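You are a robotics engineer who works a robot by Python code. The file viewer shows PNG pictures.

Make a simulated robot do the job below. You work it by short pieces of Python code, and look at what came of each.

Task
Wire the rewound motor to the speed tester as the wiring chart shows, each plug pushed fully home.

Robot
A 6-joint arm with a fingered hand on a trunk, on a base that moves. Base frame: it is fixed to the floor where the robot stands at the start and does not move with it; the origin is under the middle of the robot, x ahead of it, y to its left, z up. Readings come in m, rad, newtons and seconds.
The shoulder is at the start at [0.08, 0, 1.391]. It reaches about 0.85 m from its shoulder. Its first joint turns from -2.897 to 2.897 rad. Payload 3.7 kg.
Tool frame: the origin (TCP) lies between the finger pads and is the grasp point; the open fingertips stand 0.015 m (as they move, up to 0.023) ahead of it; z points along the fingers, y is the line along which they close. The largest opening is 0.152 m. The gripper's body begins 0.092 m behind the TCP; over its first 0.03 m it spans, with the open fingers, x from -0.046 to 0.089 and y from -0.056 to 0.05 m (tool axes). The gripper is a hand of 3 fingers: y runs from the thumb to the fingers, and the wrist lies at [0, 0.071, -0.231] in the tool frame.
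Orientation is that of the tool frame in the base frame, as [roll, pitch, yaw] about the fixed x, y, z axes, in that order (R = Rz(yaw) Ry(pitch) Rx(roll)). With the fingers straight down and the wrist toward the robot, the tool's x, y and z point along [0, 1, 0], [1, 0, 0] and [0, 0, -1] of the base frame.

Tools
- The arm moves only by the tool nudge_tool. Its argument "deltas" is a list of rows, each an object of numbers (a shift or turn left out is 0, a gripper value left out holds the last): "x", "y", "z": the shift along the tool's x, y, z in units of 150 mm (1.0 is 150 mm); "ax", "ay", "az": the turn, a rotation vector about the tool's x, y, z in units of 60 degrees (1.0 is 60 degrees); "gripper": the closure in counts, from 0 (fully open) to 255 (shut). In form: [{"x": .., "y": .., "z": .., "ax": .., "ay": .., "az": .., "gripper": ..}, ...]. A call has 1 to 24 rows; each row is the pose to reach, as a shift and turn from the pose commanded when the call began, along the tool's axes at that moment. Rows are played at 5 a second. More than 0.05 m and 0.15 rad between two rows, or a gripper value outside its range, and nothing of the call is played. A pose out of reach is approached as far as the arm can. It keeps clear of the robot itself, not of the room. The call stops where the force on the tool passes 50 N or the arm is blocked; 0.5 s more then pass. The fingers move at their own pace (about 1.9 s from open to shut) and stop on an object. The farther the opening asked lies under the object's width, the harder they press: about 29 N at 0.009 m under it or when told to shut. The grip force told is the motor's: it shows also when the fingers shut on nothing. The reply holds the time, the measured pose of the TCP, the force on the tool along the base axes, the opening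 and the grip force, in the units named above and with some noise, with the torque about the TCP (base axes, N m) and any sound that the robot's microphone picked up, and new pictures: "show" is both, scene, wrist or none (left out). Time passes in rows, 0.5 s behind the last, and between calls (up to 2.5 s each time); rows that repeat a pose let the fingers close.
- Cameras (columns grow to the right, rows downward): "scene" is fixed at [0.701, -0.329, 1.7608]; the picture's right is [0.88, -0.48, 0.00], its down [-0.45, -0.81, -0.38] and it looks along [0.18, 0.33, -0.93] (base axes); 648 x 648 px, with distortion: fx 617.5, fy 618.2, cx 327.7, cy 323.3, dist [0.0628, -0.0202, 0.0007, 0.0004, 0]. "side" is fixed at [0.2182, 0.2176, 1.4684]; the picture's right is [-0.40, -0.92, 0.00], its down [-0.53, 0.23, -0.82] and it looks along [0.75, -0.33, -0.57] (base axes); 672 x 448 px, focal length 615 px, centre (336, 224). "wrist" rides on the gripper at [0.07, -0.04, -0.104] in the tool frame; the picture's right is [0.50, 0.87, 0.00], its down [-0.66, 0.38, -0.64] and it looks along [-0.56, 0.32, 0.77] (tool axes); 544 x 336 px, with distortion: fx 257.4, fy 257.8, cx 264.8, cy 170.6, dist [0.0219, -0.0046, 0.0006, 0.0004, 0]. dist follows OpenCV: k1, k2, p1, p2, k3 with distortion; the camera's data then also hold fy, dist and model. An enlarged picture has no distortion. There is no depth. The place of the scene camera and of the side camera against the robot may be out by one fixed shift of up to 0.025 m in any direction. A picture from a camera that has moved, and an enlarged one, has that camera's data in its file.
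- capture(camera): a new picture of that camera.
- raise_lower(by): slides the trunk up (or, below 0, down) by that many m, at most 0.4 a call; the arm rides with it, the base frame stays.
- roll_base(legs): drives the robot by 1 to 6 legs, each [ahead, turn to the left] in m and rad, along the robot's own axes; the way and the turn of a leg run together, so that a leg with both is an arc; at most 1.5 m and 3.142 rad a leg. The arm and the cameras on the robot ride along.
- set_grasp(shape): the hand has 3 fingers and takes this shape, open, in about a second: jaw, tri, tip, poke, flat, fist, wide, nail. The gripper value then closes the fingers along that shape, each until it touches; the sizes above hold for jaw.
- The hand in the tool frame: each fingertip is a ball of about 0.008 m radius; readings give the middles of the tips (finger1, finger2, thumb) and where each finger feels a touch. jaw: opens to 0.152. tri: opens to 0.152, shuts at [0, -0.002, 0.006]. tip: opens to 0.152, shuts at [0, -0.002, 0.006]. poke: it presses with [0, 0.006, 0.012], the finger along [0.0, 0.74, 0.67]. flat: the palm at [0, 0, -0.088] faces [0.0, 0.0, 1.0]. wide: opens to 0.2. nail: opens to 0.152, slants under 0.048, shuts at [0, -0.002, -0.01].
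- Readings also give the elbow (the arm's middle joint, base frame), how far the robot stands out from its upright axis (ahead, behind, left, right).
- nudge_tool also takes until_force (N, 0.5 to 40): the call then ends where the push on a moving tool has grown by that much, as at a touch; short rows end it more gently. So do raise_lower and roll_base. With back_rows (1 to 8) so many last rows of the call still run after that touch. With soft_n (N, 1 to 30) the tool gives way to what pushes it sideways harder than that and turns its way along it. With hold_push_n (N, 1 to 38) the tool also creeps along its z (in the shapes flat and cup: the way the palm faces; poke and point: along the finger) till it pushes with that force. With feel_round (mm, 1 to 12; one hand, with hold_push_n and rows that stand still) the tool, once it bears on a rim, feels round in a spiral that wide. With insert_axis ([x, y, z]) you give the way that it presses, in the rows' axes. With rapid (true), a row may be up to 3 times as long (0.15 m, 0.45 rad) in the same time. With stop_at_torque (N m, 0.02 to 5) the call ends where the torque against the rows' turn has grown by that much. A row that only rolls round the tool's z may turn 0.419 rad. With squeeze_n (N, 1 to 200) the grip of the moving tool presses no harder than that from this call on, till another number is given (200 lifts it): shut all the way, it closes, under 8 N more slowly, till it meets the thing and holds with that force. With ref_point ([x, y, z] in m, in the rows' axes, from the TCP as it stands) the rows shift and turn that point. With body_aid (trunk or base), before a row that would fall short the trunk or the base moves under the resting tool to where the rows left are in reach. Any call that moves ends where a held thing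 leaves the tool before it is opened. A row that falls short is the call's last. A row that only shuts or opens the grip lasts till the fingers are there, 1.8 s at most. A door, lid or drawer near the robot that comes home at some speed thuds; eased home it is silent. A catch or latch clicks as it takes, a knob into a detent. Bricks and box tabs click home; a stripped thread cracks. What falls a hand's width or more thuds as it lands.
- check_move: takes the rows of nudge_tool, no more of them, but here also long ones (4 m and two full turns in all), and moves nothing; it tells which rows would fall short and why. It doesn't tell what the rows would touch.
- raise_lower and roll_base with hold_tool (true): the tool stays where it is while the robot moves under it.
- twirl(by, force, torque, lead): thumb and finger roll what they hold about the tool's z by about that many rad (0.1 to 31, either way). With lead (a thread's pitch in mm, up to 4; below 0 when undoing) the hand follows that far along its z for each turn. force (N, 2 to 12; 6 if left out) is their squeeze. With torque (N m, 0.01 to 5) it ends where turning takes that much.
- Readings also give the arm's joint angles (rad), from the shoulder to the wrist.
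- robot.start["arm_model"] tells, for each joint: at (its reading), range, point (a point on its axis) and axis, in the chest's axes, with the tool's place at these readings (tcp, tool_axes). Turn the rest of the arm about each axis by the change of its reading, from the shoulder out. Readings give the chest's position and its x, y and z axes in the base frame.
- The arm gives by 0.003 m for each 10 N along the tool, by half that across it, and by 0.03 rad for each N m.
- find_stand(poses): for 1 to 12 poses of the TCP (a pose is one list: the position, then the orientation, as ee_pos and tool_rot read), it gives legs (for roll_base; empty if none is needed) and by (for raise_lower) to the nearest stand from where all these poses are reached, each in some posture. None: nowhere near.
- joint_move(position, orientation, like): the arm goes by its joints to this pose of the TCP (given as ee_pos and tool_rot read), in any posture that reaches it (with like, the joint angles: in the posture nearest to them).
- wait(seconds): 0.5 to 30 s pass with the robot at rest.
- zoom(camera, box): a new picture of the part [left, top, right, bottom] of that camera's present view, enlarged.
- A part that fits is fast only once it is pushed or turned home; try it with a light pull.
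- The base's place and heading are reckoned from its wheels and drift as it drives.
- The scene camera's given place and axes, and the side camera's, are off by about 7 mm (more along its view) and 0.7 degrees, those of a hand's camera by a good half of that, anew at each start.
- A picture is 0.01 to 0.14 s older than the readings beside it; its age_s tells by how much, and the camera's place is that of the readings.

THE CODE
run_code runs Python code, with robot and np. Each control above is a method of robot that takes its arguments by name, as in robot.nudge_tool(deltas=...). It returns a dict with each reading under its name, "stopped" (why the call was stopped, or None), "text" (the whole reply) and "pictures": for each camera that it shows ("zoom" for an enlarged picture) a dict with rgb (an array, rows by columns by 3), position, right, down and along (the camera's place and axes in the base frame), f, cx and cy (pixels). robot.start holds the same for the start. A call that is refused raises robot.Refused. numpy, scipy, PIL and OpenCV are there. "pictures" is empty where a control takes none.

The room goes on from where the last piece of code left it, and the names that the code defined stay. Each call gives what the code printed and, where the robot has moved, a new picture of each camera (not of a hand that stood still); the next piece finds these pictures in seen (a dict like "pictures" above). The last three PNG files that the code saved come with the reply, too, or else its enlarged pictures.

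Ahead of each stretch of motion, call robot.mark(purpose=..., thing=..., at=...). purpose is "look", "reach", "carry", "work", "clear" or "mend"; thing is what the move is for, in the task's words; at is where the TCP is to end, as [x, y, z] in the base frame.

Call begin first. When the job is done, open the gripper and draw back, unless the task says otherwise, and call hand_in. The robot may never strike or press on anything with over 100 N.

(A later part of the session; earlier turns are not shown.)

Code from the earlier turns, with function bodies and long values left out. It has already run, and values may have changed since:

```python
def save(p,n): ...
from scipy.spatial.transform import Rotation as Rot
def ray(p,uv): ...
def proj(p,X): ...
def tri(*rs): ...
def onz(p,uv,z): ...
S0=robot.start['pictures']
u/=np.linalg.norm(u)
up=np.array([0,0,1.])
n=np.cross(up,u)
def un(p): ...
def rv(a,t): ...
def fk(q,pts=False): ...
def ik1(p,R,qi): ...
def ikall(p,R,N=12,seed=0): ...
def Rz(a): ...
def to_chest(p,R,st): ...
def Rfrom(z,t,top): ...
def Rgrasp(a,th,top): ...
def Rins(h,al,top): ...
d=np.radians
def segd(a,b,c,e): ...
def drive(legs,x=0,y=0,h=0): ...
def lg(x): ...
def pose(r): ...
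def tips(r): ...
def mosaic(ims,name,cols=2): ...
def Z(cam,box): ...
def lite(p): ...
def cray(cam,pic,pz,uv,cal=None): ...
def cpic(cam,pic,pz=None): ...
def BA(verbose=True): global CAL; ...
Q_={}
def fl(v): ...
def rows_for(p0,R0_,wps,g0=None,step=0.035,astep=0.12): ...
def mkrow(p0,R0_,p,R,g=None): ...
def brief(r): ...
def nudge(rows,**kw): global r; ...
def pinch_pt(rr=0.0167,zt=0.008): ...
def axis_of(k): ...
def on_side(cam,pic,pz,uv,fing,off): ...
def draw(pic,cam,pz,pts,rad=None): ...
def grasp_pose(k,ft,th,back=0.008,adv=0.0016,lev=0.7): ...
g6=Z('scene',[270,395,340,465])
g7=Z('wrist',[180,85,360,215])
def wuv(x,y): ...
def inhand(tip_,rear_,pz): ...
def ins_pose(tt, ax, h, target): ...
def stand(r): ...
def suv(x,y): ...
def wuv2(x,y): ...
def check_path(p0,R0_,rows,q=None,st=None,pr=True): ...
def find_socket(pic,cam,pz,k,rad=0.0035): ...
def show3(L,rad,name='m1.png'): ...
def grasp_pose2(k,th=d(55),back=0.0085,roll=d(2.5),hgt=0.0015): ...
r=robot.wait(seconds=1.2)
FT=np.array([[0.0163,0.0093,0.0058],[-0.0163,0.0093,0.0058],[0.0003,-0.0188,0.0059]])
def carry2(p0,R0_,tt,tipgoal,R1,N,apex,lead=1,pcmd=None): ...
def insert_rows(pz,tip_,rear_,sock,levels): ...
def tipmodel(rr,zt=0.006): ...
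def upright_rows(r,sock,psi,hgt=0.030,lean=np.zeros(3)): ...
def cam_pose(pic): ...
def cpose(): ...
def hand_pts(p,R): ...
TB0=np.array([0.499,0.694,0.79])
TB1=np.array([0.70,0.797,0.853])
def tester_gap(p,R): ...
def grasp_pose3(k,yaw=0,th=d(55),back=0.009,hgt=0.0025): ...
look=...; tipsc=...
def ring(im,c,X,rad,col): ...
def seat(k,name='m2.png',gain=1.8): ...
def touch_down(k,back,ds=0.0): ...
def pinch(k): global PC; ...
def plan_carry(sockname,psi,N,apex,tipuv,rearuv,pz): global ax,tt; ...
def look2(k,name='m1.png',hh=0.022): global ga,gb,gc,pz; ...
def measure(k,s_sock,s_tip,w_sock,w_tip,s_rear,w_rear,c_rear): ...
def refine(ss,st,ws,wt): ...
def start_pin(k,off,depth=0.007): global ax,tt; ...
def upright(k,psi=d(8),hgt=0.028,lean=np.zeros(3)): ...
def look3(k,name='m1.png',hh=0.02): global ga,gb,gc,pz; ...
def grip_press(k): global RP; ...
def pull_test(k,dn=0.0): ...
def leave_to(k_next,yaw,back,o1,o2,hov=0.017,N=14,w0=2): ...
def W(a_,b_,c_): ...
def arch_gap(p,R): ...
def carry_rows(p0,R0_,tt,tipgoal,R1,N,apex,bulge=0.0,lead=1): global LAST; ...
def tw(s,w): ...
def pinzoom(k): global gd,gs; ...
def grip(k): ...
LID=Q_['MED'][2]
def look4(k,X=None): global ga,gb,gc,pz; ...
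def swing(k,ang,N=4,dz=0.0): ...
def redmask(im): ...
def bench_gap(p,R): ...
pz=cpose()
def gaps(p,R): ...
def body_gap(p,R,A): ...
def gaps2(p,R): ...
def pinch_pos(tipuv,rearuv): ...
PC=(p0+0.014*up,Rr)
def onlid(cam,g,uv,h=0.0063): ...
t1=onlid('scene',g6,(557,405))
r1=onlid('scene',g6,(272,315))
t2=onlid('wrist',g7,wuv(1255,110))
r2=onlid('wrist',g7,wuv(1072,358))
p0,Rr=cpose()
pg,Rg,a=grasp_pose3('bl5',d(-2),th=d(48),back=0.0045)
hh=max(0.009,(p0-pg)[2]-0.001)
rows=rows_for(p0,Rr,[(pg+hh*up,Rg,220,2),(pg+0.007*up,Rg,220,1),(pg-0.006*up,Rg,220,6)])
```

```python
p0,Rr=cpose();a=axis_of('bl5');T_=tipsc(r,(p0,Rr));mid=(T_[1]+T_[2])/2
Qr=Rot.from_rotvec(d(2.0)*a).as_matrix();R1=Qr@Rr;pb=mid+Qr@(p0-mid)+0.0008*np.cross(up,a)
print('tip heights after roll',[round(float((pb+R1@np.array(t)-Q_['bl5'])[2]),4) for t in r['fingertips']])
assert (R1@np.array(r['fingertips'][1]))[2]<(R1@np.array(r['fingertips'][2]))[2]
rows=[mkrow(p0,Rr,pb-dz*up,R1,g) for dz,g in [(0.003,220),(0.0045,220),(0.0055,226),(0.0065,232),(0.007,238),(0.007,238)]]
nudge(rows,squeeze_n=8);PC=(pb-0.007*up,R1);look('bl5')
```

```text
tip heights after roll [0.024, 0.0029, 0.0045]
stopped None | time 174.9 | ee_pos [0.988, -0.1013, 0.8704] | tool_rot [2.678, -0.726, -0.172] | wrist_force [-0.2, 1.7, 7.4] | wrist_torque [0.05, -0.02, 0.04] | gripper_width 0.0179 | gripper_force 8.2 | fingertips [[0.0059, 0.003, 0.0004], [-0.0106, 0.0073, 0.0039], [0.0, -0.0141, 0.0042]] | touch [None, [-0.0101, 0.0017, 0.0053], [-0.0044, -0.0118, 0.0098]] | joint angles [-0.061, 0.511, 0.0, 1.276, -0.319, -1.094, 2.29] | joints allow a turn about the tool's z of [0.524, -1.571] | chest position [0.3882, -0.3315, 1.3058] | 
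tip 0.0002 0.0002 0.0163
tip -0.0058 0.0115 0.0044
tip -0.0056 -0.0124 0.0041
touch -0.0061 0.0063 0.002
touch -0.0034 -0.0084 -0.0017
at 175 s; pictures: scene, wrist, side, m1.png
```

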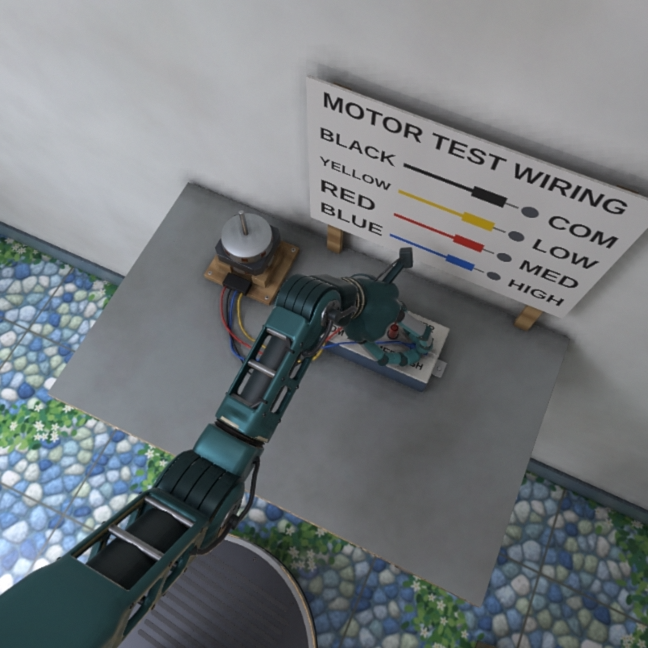

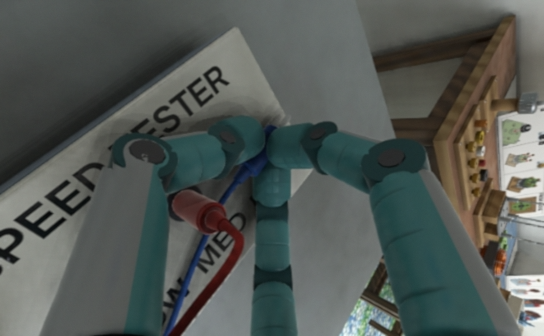

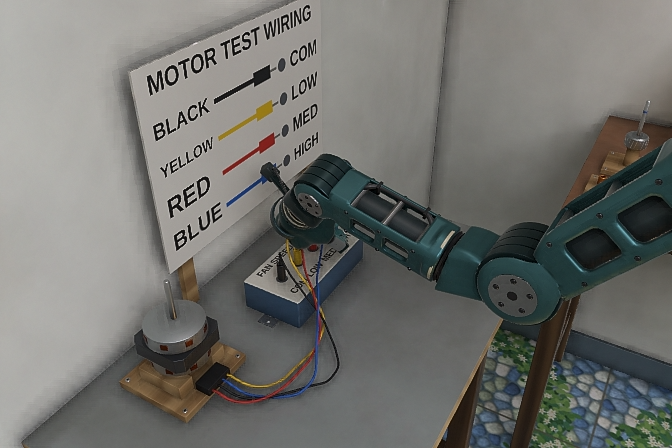

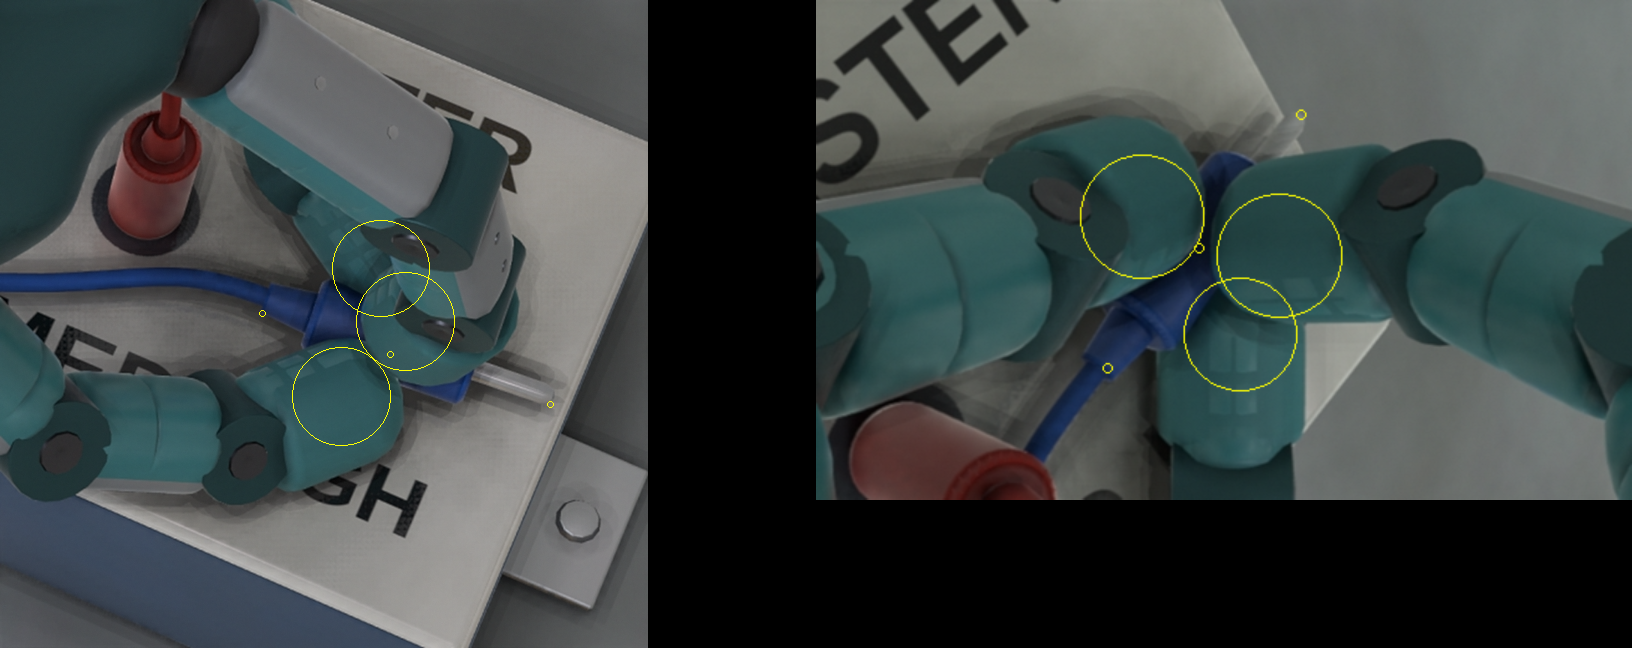

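```python
p0,Rr=PC; nudge([mkrow(p0,Rr,p0+dz*up,Rr) for dz in(0,0,0.0005,0.001)],squeeze_n=4); PC=(p0+0.001*up,Rr); look('bl5')
```

```text
stopped None | time 176.1 | ee_pos [0.988, -0.1016, 0.8705] | tool_rot [2.676, -0.725, -0.172] | wrist_force [0.3, 1.3, 7.1] | wrist_torque [0.05, 0.01, 0.0] | gripper_width 0.0189 | gripper_force 4.5 | fingertips [[0.0088, 0.005, 0.0034], [-0.0122, 0.0067, 0.0038], [0.0, -0.0141, 0.0042]] | touch [None, [-0.0119, 0.0027, 0.0057], [-0.0031, -0.0118, 0.01]] | joint angles [-0.061, 0.513, 0.0, 1.272, -0.319, -1.096, 2.29] | joints allow a turn about the tool's z of [0.524, -1.571] | chest position [0.3881, -0.3318, 1.3057] | 
tip 0.0068 0.0006 0.0165
tip -0.005 0.0115 0.0028
tip -0.0036 -0.0126 0.0037
touch -0.0046 0.0078 0.0004
touch -0.0004 -0.0091 -0.0014
at 176 s; pictures: scene, wrist, side, m1.png
```

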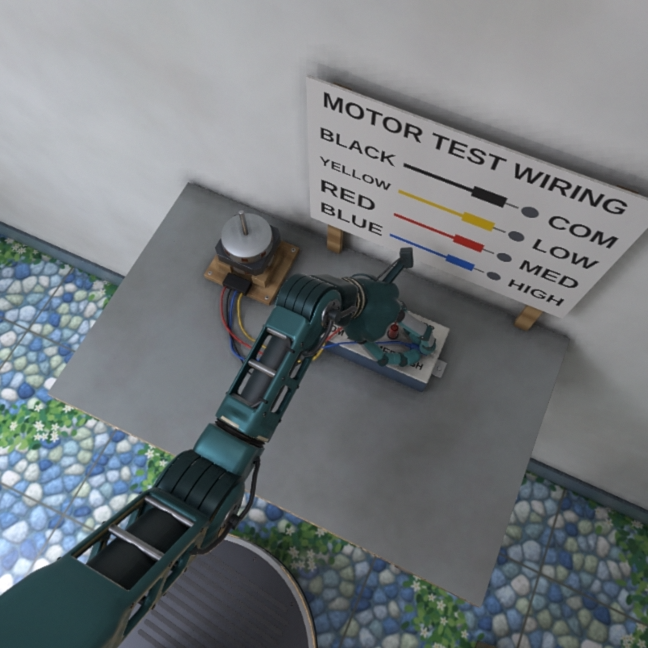

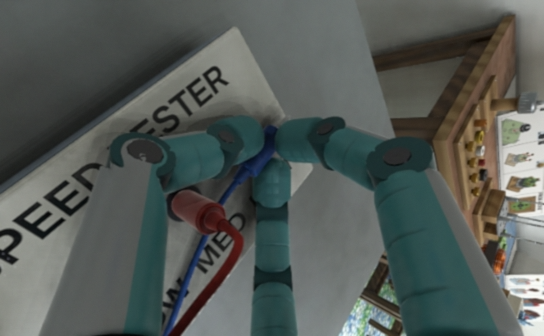

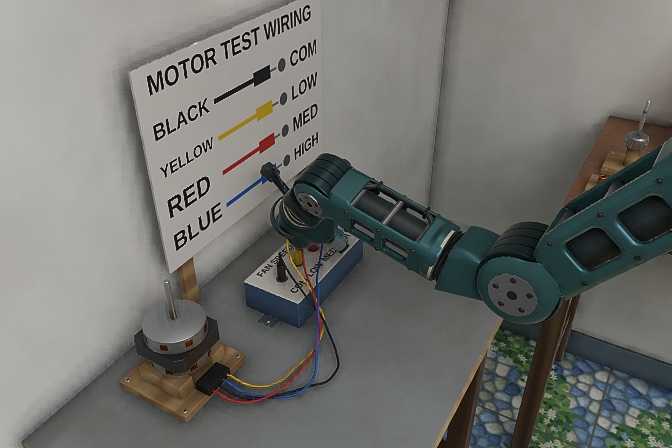

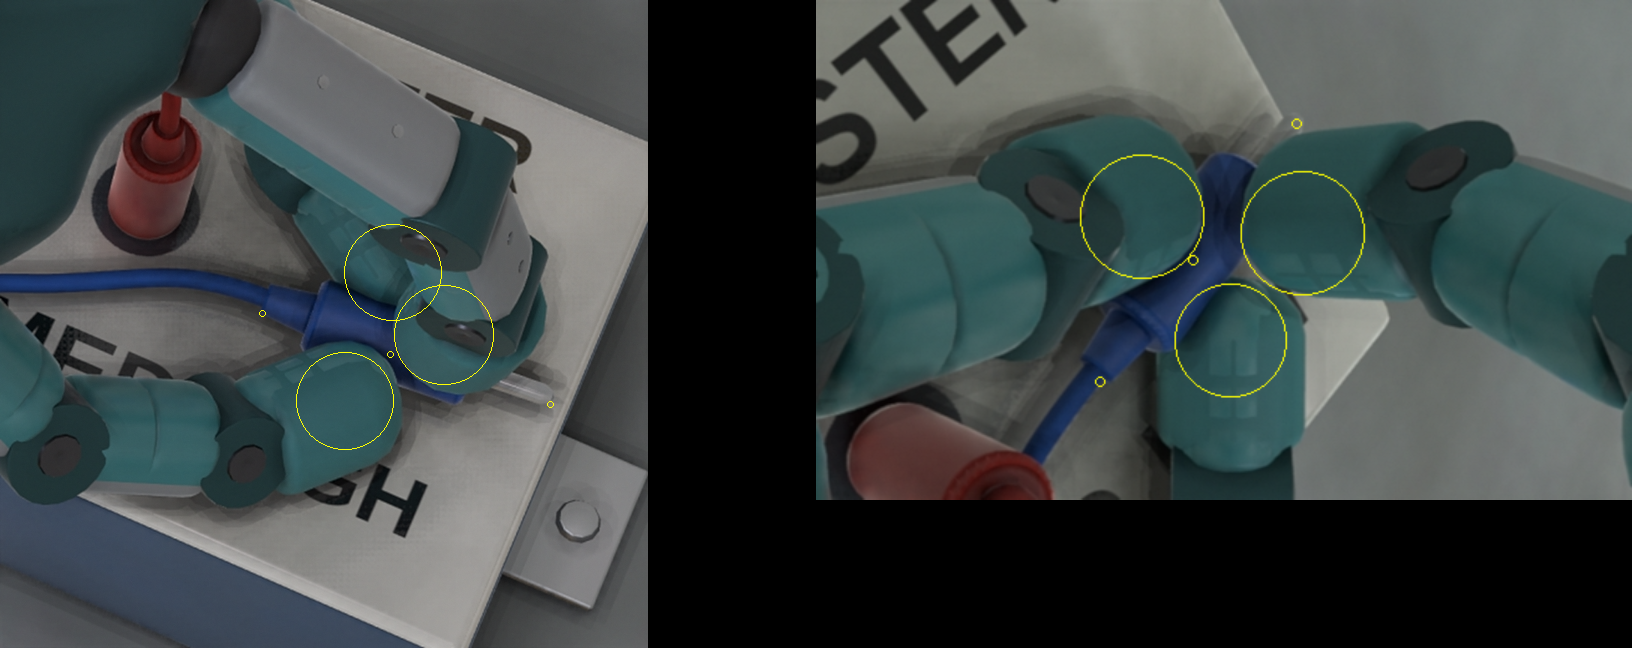

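```python
BULGE=0.004;LEAD=1
rows,pi_,ok=plan_carry('HIGH',d(27),13,0.872,((552,394),(1289,114)),((268,298),(1099,368)),pz)
print([gaps2(p,R) for p,R,X in LAST])
print('steps',[(round(float(np.linalg.norm(b[0]-a[0])),3),round(float(Rot.from_matrix(a[1].T@b[1]).magnitude()),3)) for a,b in zip(LAST[:-1],LAST[1:])])
pinch_pos(((552,394),(1289,114)),((268,298),(1099,368)))
```

```text
[ 1.0096 -0.1227  0.8577] [np.float64(9.106489292395733e-05), np.float64(9.106489292402031e-05)] [ 0.9764 -0.0868  0.8594] [np.float64(0.00028272076152314123), np.float64(0.0002827207615230562)] 0.0489203768915071
tip in tool [0.0112 0.0032 0.0297] axis [0.5699 0.2923 0.7679] alpha 39.83094014148628
tip [array([0.694, 0.743, 0.858]), array([0.694, 0.743, 0.864]), array([0.694, 0.743, 0.865]), array([0.694, 0.743, 0.866]), array([0.692, 0.744, 0.868]), array([0.69 , 0.744, 0.869]), array([0.687, 0.745, 0.869]), array([0.683, 0.745, 0.87 ]), array([0.679, 0.746, 0.869]), array([0.675, 0.746, 0.869]), array([0.672, 0.747, 0.868]), array([0.669, 0.747, 0.866]), array([0.667, 0.748, 0.865]), array([0.665, 0.748, 0.863]), array([0.664, 0.748, 0.861])]
[-0.005, 0.001, 0.006, 0.011, 0.016, 0.02, 0.024, 0.028, 0.03, 0.028, 0.026, 0.022, 0.018, 0.014, 0.012]
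0 [0.665  0.7374 0.869 ] [-0.06  0.51  0.    1.28 -0.32 -1.1   2.29] 0.0 cam [0.6007 0.812  0.9907]
3 [0.6678 0.7389 0.8845] [ 0.04  0.55  0.    1.37 -0.07 -1.22  2.31] 0.0 cam [0.6416 0.8119 1.0205]
6 [0.6693 0.7412 0.8958] [ 0.2   0.62  0.    1.37  0.28 -1.3   2.41] 0.0 cam [0.7036 0.8061 1.034 ]
9 [0.6686 0.7427 0.8998] [ 0.35  0.66  0.    1.25  0.62 -1.28  2.51] 0.0 cam [0.7586 0.7942 1.0171]
12 [0.6715 0.7424 0.8956] [ 0.49  0.7   0.    1.01  0.97 -1.2   2.51] 0.0 cam [0.8036 0.7769 0.9721]
14 [0.6729 0.7418 0.8913] [ 0.53  0.73  0.    0.88  1.11 -1.17  2.47] 0.0 cam [0.8148 0.7704 0.9508]
max cam n 0.812
every row is in reach
fingertips at the last pose, as now bent (base frame): [[0.997, -0.112, 0.882], [0.983, -0.101, 0.893], [1.007, -0.096, 0.892]]
[[11, 13, 11], [17, 19, 26], [22, 24, 40], [26, 29, 55], [28, 32, 58], [27, 31, 60], [26, 30, 61], [25, 29, 63], [25, 29, 64], [25, 30, 66], [25, 31, 69], [27, 33, 71], [26, 32, 70]]
steps [(0.005, 0.134), (0.005, 0.134), (0.004, 0.134), (0.003, 0.134), (0.002, 0.134), (0.001, 0.134), (0.001, 0.134), (0.001, 0.134), (0.002, 0.134), (0.003, 0.134), (0.004, 0.134), (0.002, 0.0)]
[0.6943 0.7432 0.8577] [0.6458 0.7375 0.8594] [0.0001 0.0001] [0.0003 0.0003] 0.0489203768915071
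tip in tool [0.0112 0.0032 0.0297] axis [0.5699 0.2923 0.7679] alpha 39.83094014148628
from tip 0.0211 from rear 0.0279 above axis 0.016 side 0.0017
from tip 0.0322 from rear 0.0167 above axis 0.0027 side 0.0136
from tip 0.031 from rear 0.0179 above axis 0.002 side -0.0104
at 176 s; pictures: scene, wrist, side
```

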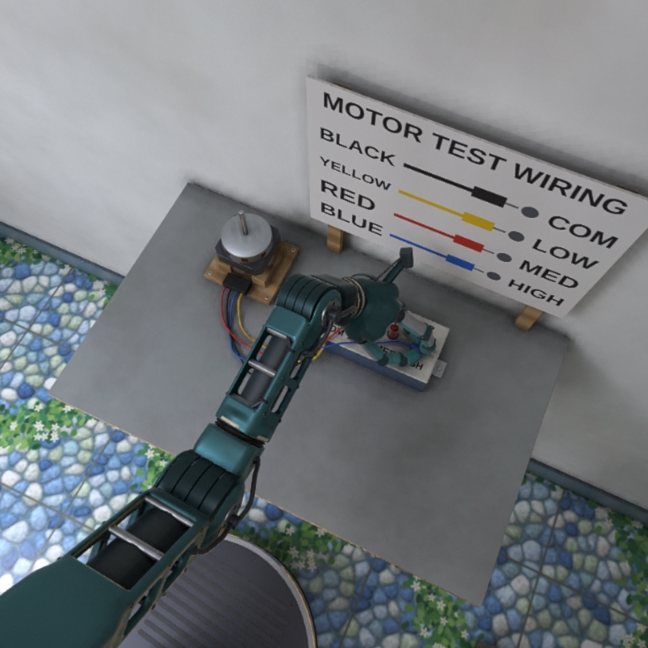

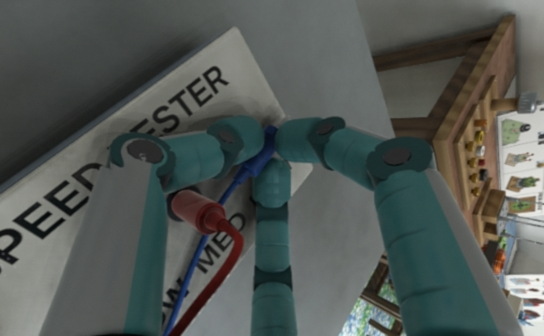

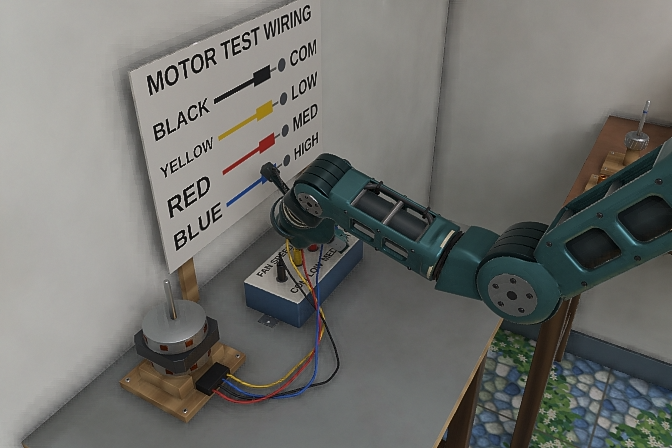

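```python
import io,contextlib
with contextlib.redirect_stdout(io.StringIO()) as so:
    rows,pi_,ok=plan_carry('HIGH',d(27),13,0.877,((552,394),(1289,114)),((268,298),(1099,368)),pz)
assert 'every row is in reach' in so.getvalue()
robot.mark(purpose='carry',thing='blue plug to HIGH',at=fl(pi_))
nudge(rows);look2('HIGH');pinzoom('HIGH')
```

```text
stopped stopped in row 13: the held thing left the tool; the commanded pose is now the measured one | time 179.1 | ee_pos [0.9959, -0.1015, 0.901] | tool_rot [-2.904, 0.302, -0.723] | wrist_force [0.2, -0.2, -0.8] | wrist_torque [0.01, -0.02, -0.03] | gripper_width 0.0136 | gripper_force 3.4 | fingertips [[0.0093, 0.0067, 0.0043], [-0.0109, 0.0053, 0.0052], [-0.0001, -0.0135, 0.0057]] | joint angles [0.421, 0.693, 0.0, 1.138, 0.787, -1.25, 2.532] | joints allow a turn about the tool's z of [0.349, -0.873] | chest position [0.3881, -0.3314, 1.306] | stopped in row 13 the held thing left the tool; the commanded pose is now the measured one |
at 179 s; pictures: scene, wrist, side, m1.png, m2.png
```

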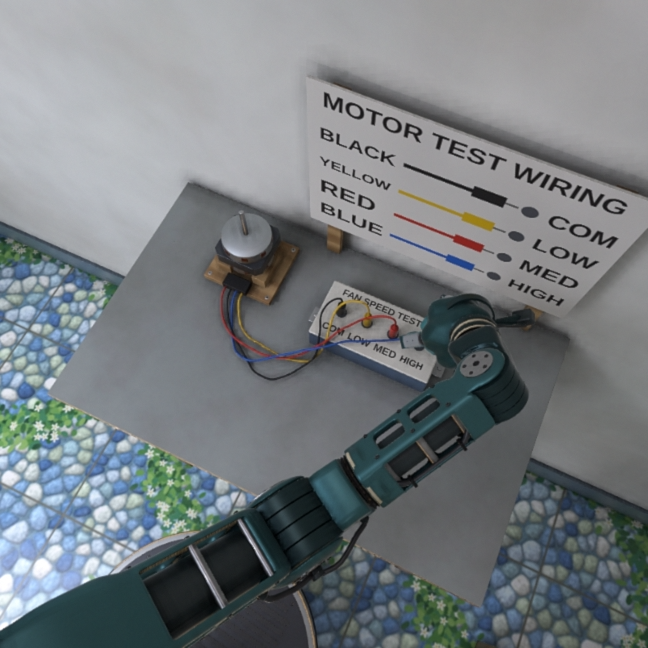

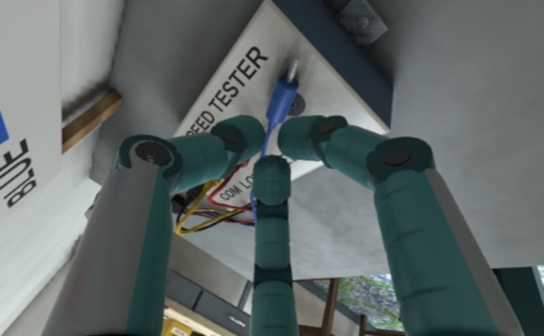

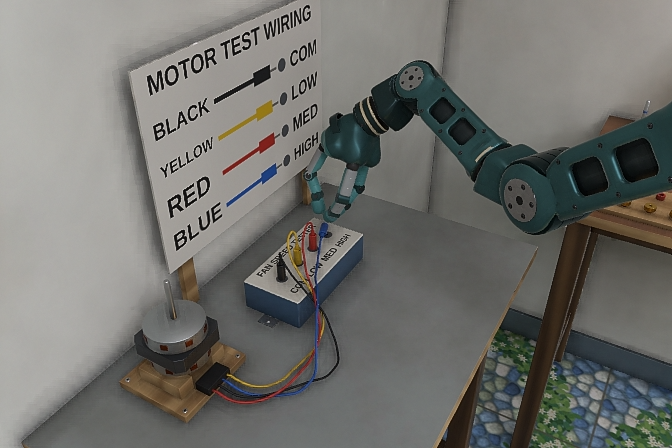

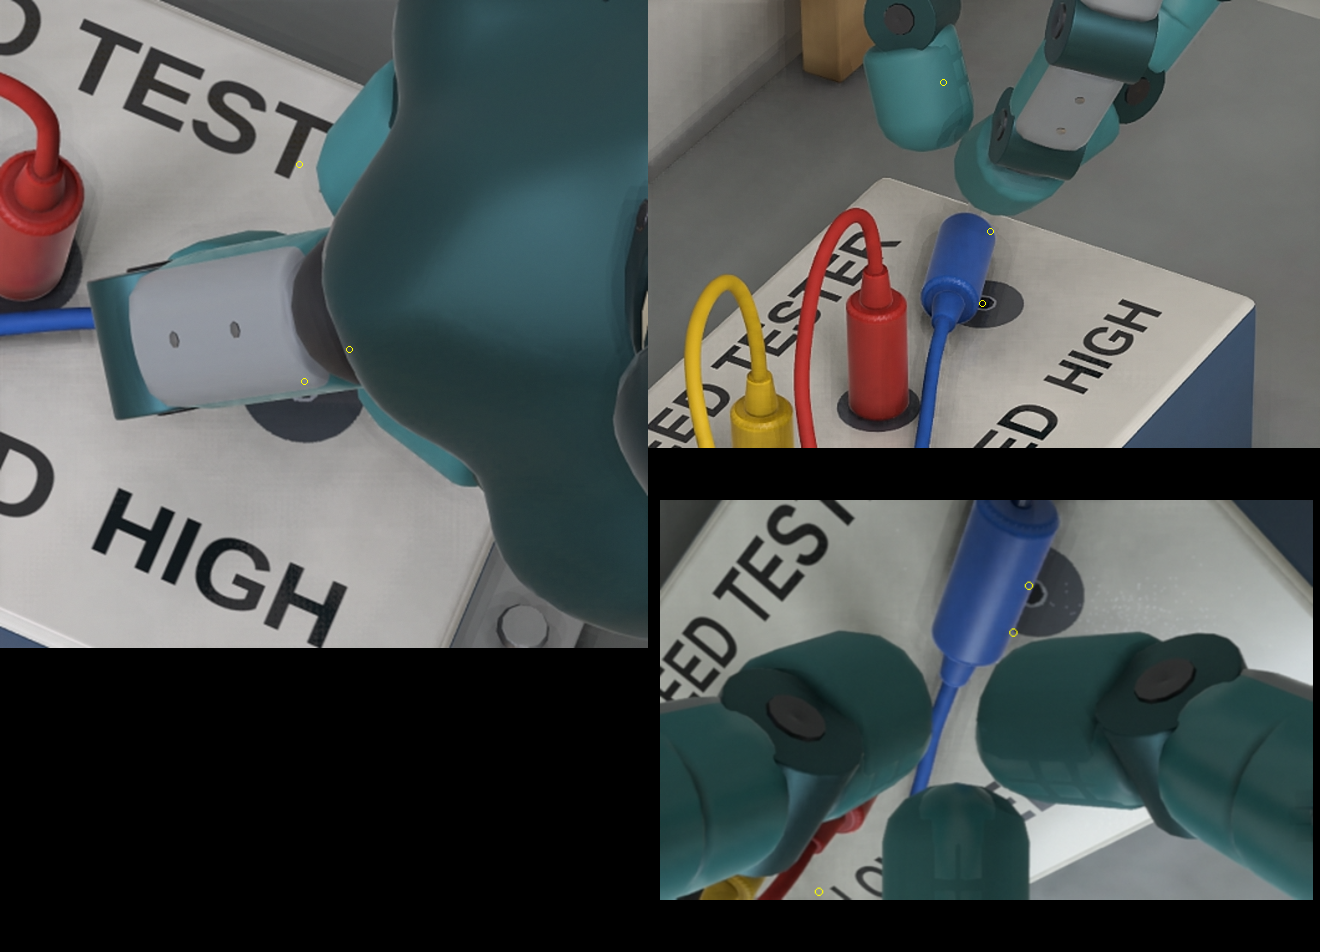

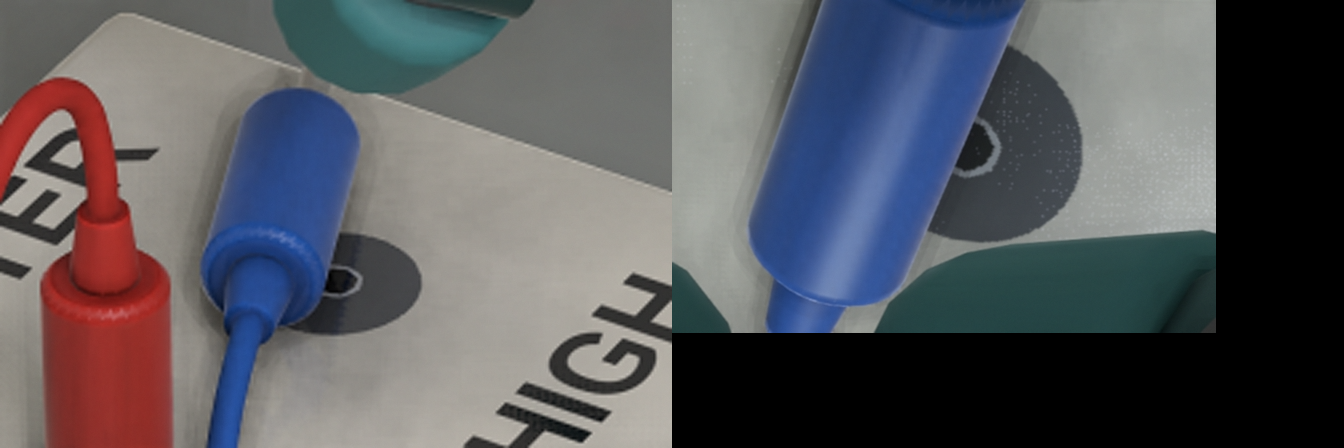

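```python
pz=cpose();X=W(0.68,0.77,LID)
c=proj(cpic('scene',S0['scene']),W(0.5,0.7,0.84));ga=Z('scene',[200,240,440,480])
c=proj(cpic('side',S0['side']),X);gb=Z('side',[c[0]-30,c[1]-20,c[0]+30,c[1]+20])
gc=Z('wrist',[170,0,410,150])
print(TB0,TB1)
show3([W(TB1[0],TB1[1],LID),W(TB1[0],TB0[1],LID),Q_['HIGH']],[0]*3)
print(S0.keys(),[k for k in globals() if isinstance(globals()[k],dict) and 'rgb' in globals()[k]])
```

```text
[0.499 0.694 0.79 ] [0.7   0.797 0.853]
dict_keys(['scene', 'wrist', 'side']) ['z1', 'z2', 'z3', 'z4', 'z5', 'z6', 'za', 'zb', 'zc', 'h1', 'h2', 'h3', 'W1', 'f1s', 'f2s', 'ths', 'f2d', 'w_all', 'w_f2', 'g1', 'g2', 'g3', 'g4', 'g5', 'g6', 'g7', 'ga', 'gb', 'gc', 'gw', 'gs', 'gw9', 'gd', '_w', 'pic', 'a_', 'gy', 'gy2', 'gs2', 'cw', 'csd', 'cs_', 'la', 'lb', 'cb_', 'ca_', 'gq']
at 179 s; pictures: m1.png
```

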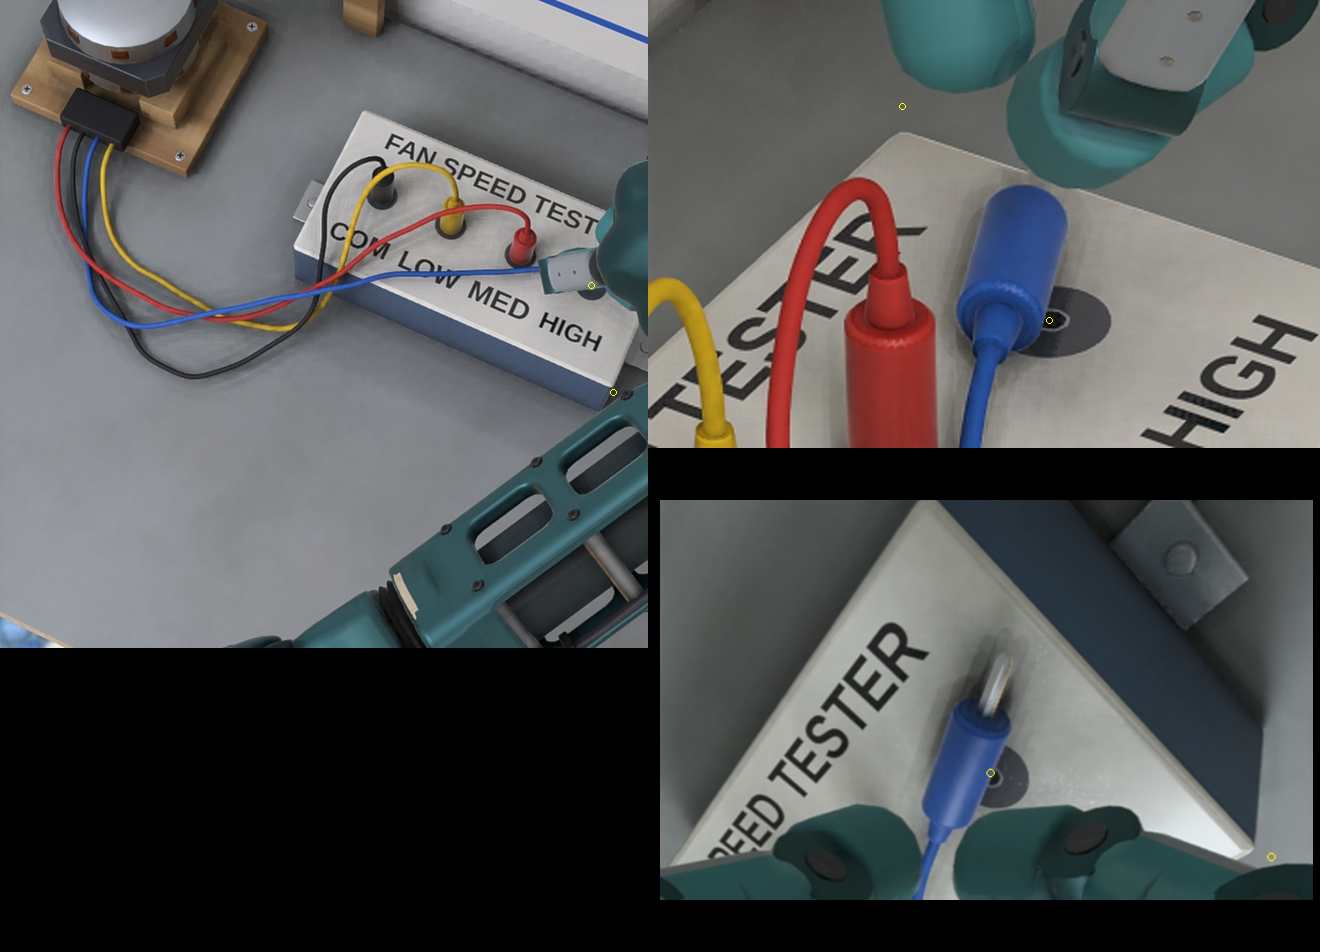

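```python
def rel(cam,g,uv,ref,h=0.0): return un(onlid(cam,g,uv,h)-onlid(cam,g,ref,0.0)+Q_['HIGH']*[1,1,0]+[0,0,LID])
for p in [(912,132),(1320,268),(893,139),(648,362)]: print('side',rel('side',gb,suv(*p),suv(1054,320)))
for p in [(938,501),(1255,845),(920,501),(670,865)]: print('wrist',rel('wrist',gc,wuv2(*p),wuv2(994,778)))
t1=rel('wrist',gc,wuv2(1004,655),wuv2(994,778),0.0063);r1=rel('wrist',gc,wuv2(938,838),wuv2(994,778),0.0063);r2=rel('side',gb,suv(990,349),suv(1054,320),0.0063);t2=rel('side',gb,suv(1036,170),suv(1054,320),0.0063)
print(t1,t2,r1,r2,np.linalg.norm(t1-r1),un(Q_['HIGH']))
Q_['bl6tip']=W(*t1);Q_['bl6rear']=W(*((r1+r2)/2));a=axis_of('bl6');Q_['bl6']=(Q_['bl6tip']-0.0275*a+Q_['bl6rear']+0.022*a)/2
print(un(Q_['bl6']),np.degrees(np.arctan2(a@n,a@u)))
for th in (42,45,48):
    print(th,[(yaw,gaps2(*grasp_pose3('bl6',d(yaw),th=d(th),back=0.0045)[:2])) for yaw in (-15,-10,-5,0,5)])
```

```text
side [0.6949 0.7927 0.8514]
side [0.6965 0.7209 0.8514]
side [0.6917 0.7941 0.8514]
side [0.6242 0.7933 0.8514]
wrist [0.6976 0.7938 0.8514]
wrist [0.6991 0.7001 0.8514]
wrist [0.6951 0.7963 0.8514]
wrist [0.5499 0.7938 0.8514]
[0.6902 0.7673 0.8577] [0.6884 0.7661 0.8577] [0.6446 0.7465 0.8577] [0.646  0.7474 0.8577] 0.05008051927292505 [0.6643 0.7479 0.8511]
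[0.6652 0.756  0.8577] 24.32151071536796
42 [(-15, [11, 5, -2]), (-10, [12, 6, -1]), (-5, [13, 7, 1]), (0, [9, 4, 2]), (5, [5, -1, -3])]
45 [(-15, [7, 2, -6]), (-10, [8, 2, -5]), (-5, [10, 3, -2]), (0, [6, 2, -2]), (5, [1, -3, -7])]
48 [(-15, [4, 1, -12]), (-10, [5, 1, -10]), (-5, [6, 1, -7]), (0, [1, 1, -6]), (5, [-3, -4, -10])]
at 179 s; pictures: none, as the robot has not moved
```

```python
CORNER=W(0.697,0.795,LID)
midT=(FT[1]+FT[2])/2
for hd in (40,45,50):
  for th in (42,45,48):
    a=Rz(d(hd))@u;R=Rgrasp(a,d(th),'f1');p=CORNER-0.005*a+0.004*up-R@midT
    q_,e=ik1(*to_chest(p,R,stand(r)),np.array([-0.06,0.51,0,1.28,-0.32,-1.1,2.0]))
    print(hd,th,gaps2(p,R),un(p+R@np.array([0.085,-0.049,-0.122]))[1].round(3),q_.round(2),round(e,4))
p0,Rr=cpose();pg,Rg,a=grasp_pose3('bl6',d(-3),th=d(45),back=0.005);pe=pg+0.016*up
rvv=Rot.from_matrix(Rr.T@Rg).as_rotvec();N=11;path=[]
for i in range(1,N+1):
    s=i/N;w=min(1,i/(N-1));X=p0+(pe-p0)*np.array([min(1,1.2*s),min(1,1.2*s),s**2])+0.006*np.sin(np.pi*s)*up
    path.append((X,Rr@Rot.from_rotvec(rvv*w).as_matrix(),220))
rows=[mkrow(p0,Rr,*x) for x in path]
print(np.linalg.norm(rvv)/(N-1),[gaps2(p,R) for p,R,g in path],[round(float(tester_gap(p,R)),3) for p,R,g in path])
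mx=check_path(p0,Rr,rows);ck=robot.check_move(deltas=rows)['text'];print(ck)
```

```text
40 42 [7, 6, 31] 0.83 [ 0.18  0.6   0.    1.17  0.34 -1.19  1.38] 0.0
40 45 [3, 1, 26] 0.825 [ 0.16  0.57  0.    1.2   0.31 -1.14  1.38] 0.0
40 48 [1, -3, 21] 0.821 [ 0.15  0.54  0.    1.23  0.28 -1.1   1.37] 0.0
45 42 [9, 8, 31] 0.822 [ 0.2   0.6   0.    1.18  0.4  -1.23  1.28] 0.0
45 45 [5, 3, 27] 0.817 [ 0.19  0.56  0.    1.21  0.38 -1.19  1.26] 0.0
45 48 [2, -1, 24] 0.812 [ 0.18  0.53  0.    1.24  0.36 -1.14  1.25] 0.0
50 42 [6, 6, 32] 0.813 [ 0.23  0.6   0.    1.17  0.45 -1.27  1.17] 0.0
50 45 [2, 1, 28] 0.808 [ 0.22  0.56  0.    1.22  0.44 -1.23  1.15] 0.0
50 48 [-2, -3, 26] 0.803 [ 0.21  0.53  0.    1.25  0.43 -1.19  1.13] 0.0
0.13355544974390918 [[23, 27, 62], [24, 28, 61], [24, 28, 61], [25, 28, 60], [25, 29, 59], [25, 29, 54], [23, 25, 45], [20, 22, 35], [17, 19, 23], [13, 14, 12], [12, 12, 9]] [0.029, 0.032, 0.034, 0.033, 0.031, 0.029, 0.027, 0.024, 0.021, 0.018, 0.014]
0 [0.667  0.7452 0.9014] [ 0.38  0.68  0.    1.19  0.7  -1.28  2.49] 0.0 cam [0.7646 0.7963 1.0127]
3 [0.6655 0.7487 0.9036] [ 0.26  0.65  0.    1.32  0.46 -1.34  2.32] 0.0 cam [0.7077 0.8139 1.0395]
6 [0.664  0.7522 0.9001] [ 0.13  0.59  0.    1.4   0.22 -1.33  2.11] 0.0 cam [0.6441 0.8206 1.0395]
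9 [0.663  0.7547 0.8909] [ 0.02  0.5   0.    1.41 -0.02 -1.22  1.89] 0.0 cam [0.5841 0.8151 1.0119]
10 [0.663  0.7547 0.887 ] [ 0.02  0.5   0.    1.4  -0.02 -1.21  1.89] 0.0 cam [0.5841 0.8151 1.008 ]
max cam n 0.821
every row is in reach
fingertips at the last pose, as now bent (base frame): [[1.011, -0.098, 0.894], [0.995, -0.101, 0.88], [1.007, -0.083, 0.879]]
at 179 s; pictures: scene, wrist, side
```

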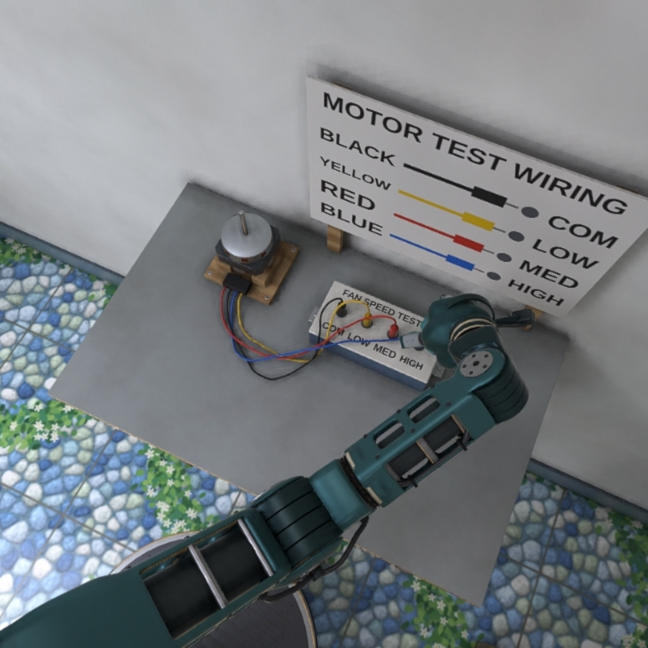

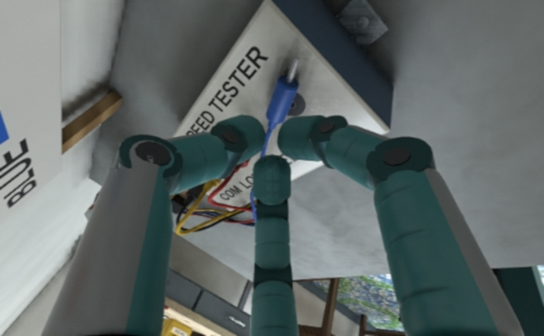

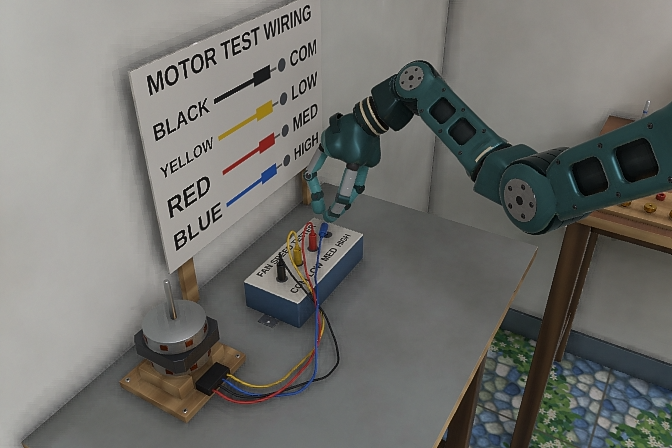

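```python
robot.mark(purpose='mend',thing='blue plug',at=fl(pg))
nudge(rows);look('bl6')
```

```text
stopped None | time 181.7 | ee_pos [1.0023, -0.0928, 0.8879] | tool_rot [2.681, -0.666, 0.114] | wrist_force [0.0, 0.4, -0.7] | wrist_torque [0.01, 0.0, 0.05] | gripper_width 0.0201 | gripper_force 0.0 | fingertips [[0.0161, 0.0093, 0.0065], [-0.0161, 0.0084, 0.0059], [-0.0004, -0.019, 0.0057]] | joint angles [0.017, 0.501, 0.0, 1.405, -0.019, -1.208, 1.888] | joints allow a turn about the tool's z of [0.873, -2.094] | chest position [0.3882, -0.3317, 1.3052] | 
tip 0.017 0.0027 0.0391
tip -0.0042 0.0169 0.0193
tip -0.0027 -0.0147 0.0195
at 182 s; pictures: scene, wrist, side, m1.png
```

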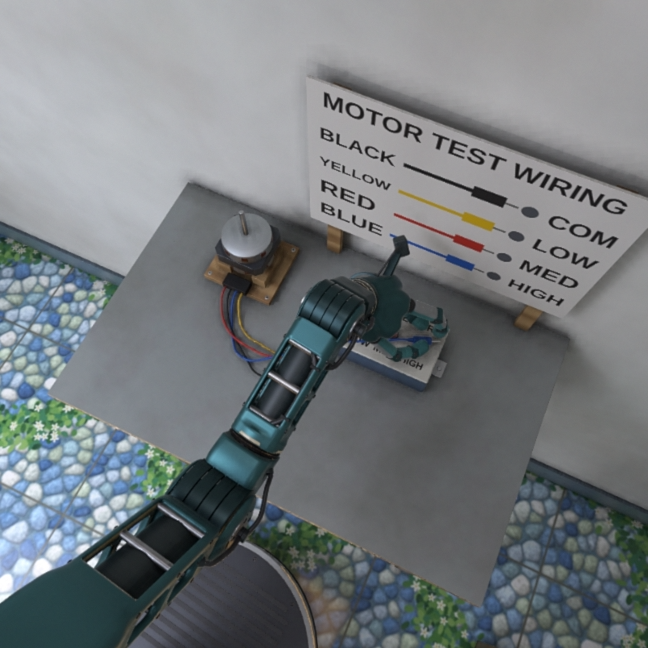

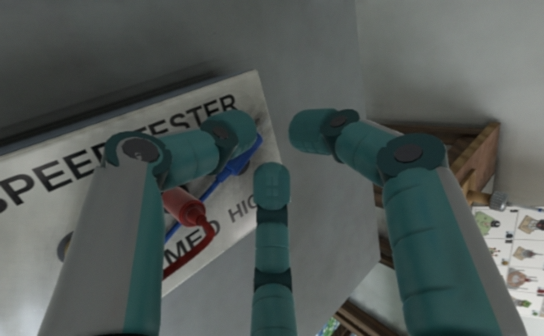

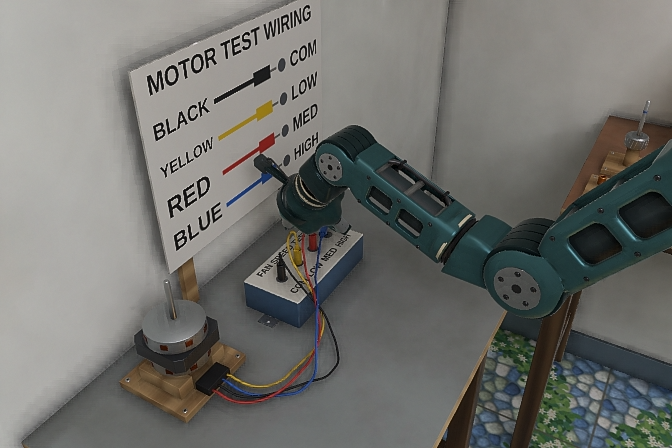

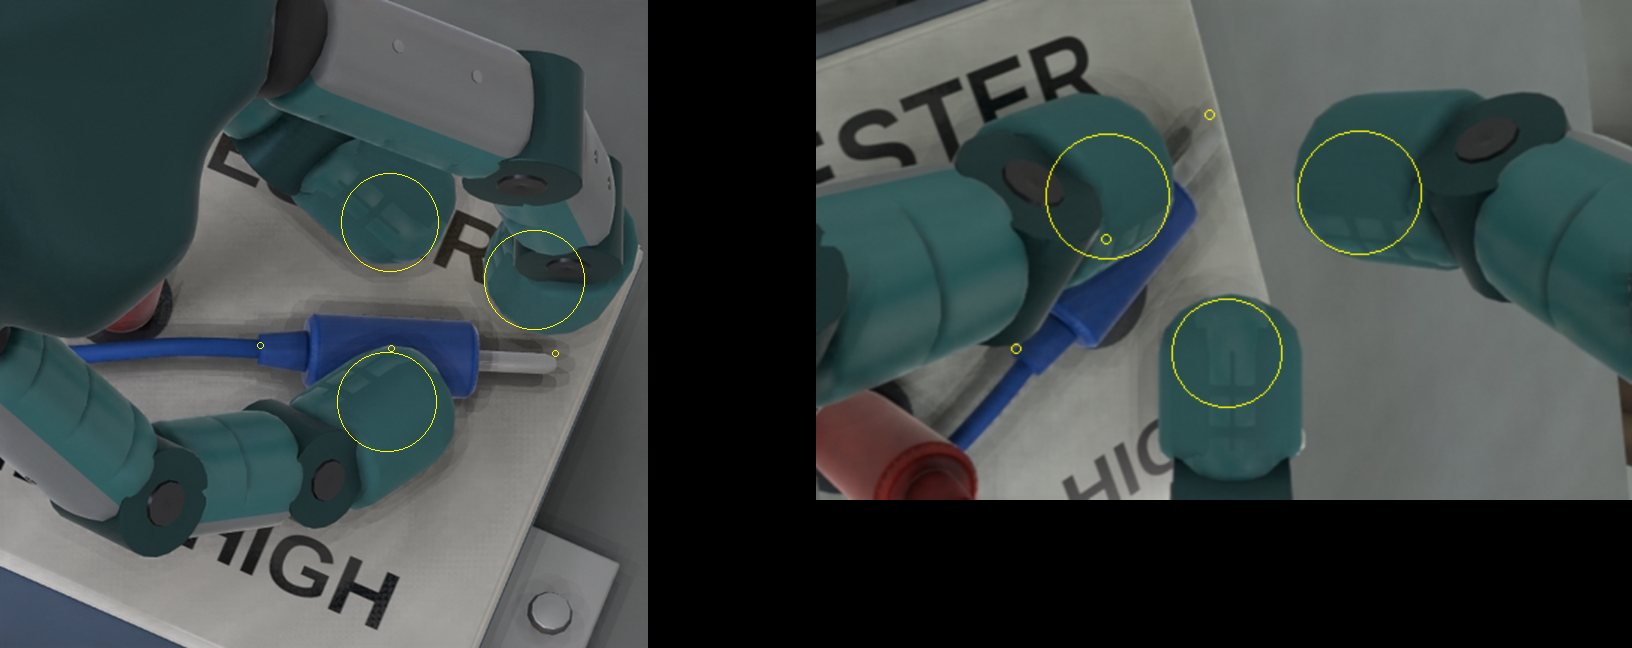

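```python
t_,e1=tri(cray('scene',g6,pz,(557,363)),cray('wrist',g7,pz,wuv(1221,144)));r_,e2=tri(cray('scene',g6,pz,(262,351)),cray('wrist',g7,pz,wuv(1035,365)))
print(un(t_),un(r_),np.round(e1,4),np.round(e2,4),'corner',un(onlid('scene',g6,(643,251),0)))
ts=onlid('scene',g6,(557,363));rs=onlid('scene',g6,(262,351));tw=onlid('wrist',g7,wuv(1221,144));rw=onlid('wrist',g7,wuv(1035,365));print(un(ts),un(tw),un(rs),un(rw))
Q_['bl7tip']=(ts+tw)/2;Q_['bl7rear']=(rs+rw)/2;a=axis_of('bl7');Q_['bl7']=(Q_['bl7tip']-0.0275*a+Q_['bl7rear']+0.022*a)/2
print(un(Q_['bl7']),np.degrees(np.arctan2(a@n,a@u)))
touch_down('bl7',0.0048,0.0)
```

```text
[0.6901 0.7637 0.8604] [0.646  0.7447 0.8611] [0.0012 0.0012] [0. 0.] corner [0.6966 0.7939 0.8514]
[0.691  0.7658 0.8577] [0.6909 0.7622 0.8577] [0.6459 0.7461 0.8577] [0.6473 0.7432 0.8577]
[0.6662 0.7532 0.8577] 23.54899413300859
stopped stopped in row 9: the force on the tool changed by as much as was asked; the commanded pose now lies on the row's line, as far along as the tool got | time 184.1 | ee_pos [0.9995, -0.0926, 0.8724] | tool_rot [2.686, -0.674, 0.11] | wrist_force [0.5, -0.6, 1.3] | wrist_torque [0.01, -0.04, -0.03] | gripper_width 0.021 | gripper_force 0.0 | fingertips [[0.0161, 0.0093, 0.0065], [-0.0161, 0.0084, 0.0059], [0.0002, -0.0182, 0.0066]] | touch [None, None, [-0.0052, -0.0193, 0.0149]] | joint angles [0.017, 0.48, 0.0, 1.374, -0.019, -1.145, 1.89] | joints allow a turn about the tool's z of [0.698, -1.92] | chest position [0.3874, -0.3329, 1.3058] | stopped in row 9 the force on the tool changed by as much as was asked; the commanded pose now lies on the row's line, as far along as the tool got | 
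tip 0.0162 -0.0001 0.0225
tip -0.0047 0.0141 0.0025
tip -0.0023 -0.017 0.003
touch -0.0002 -0.0153 -0.0065
at 184 s; pictures: scene, wrist, side, m1.png
```

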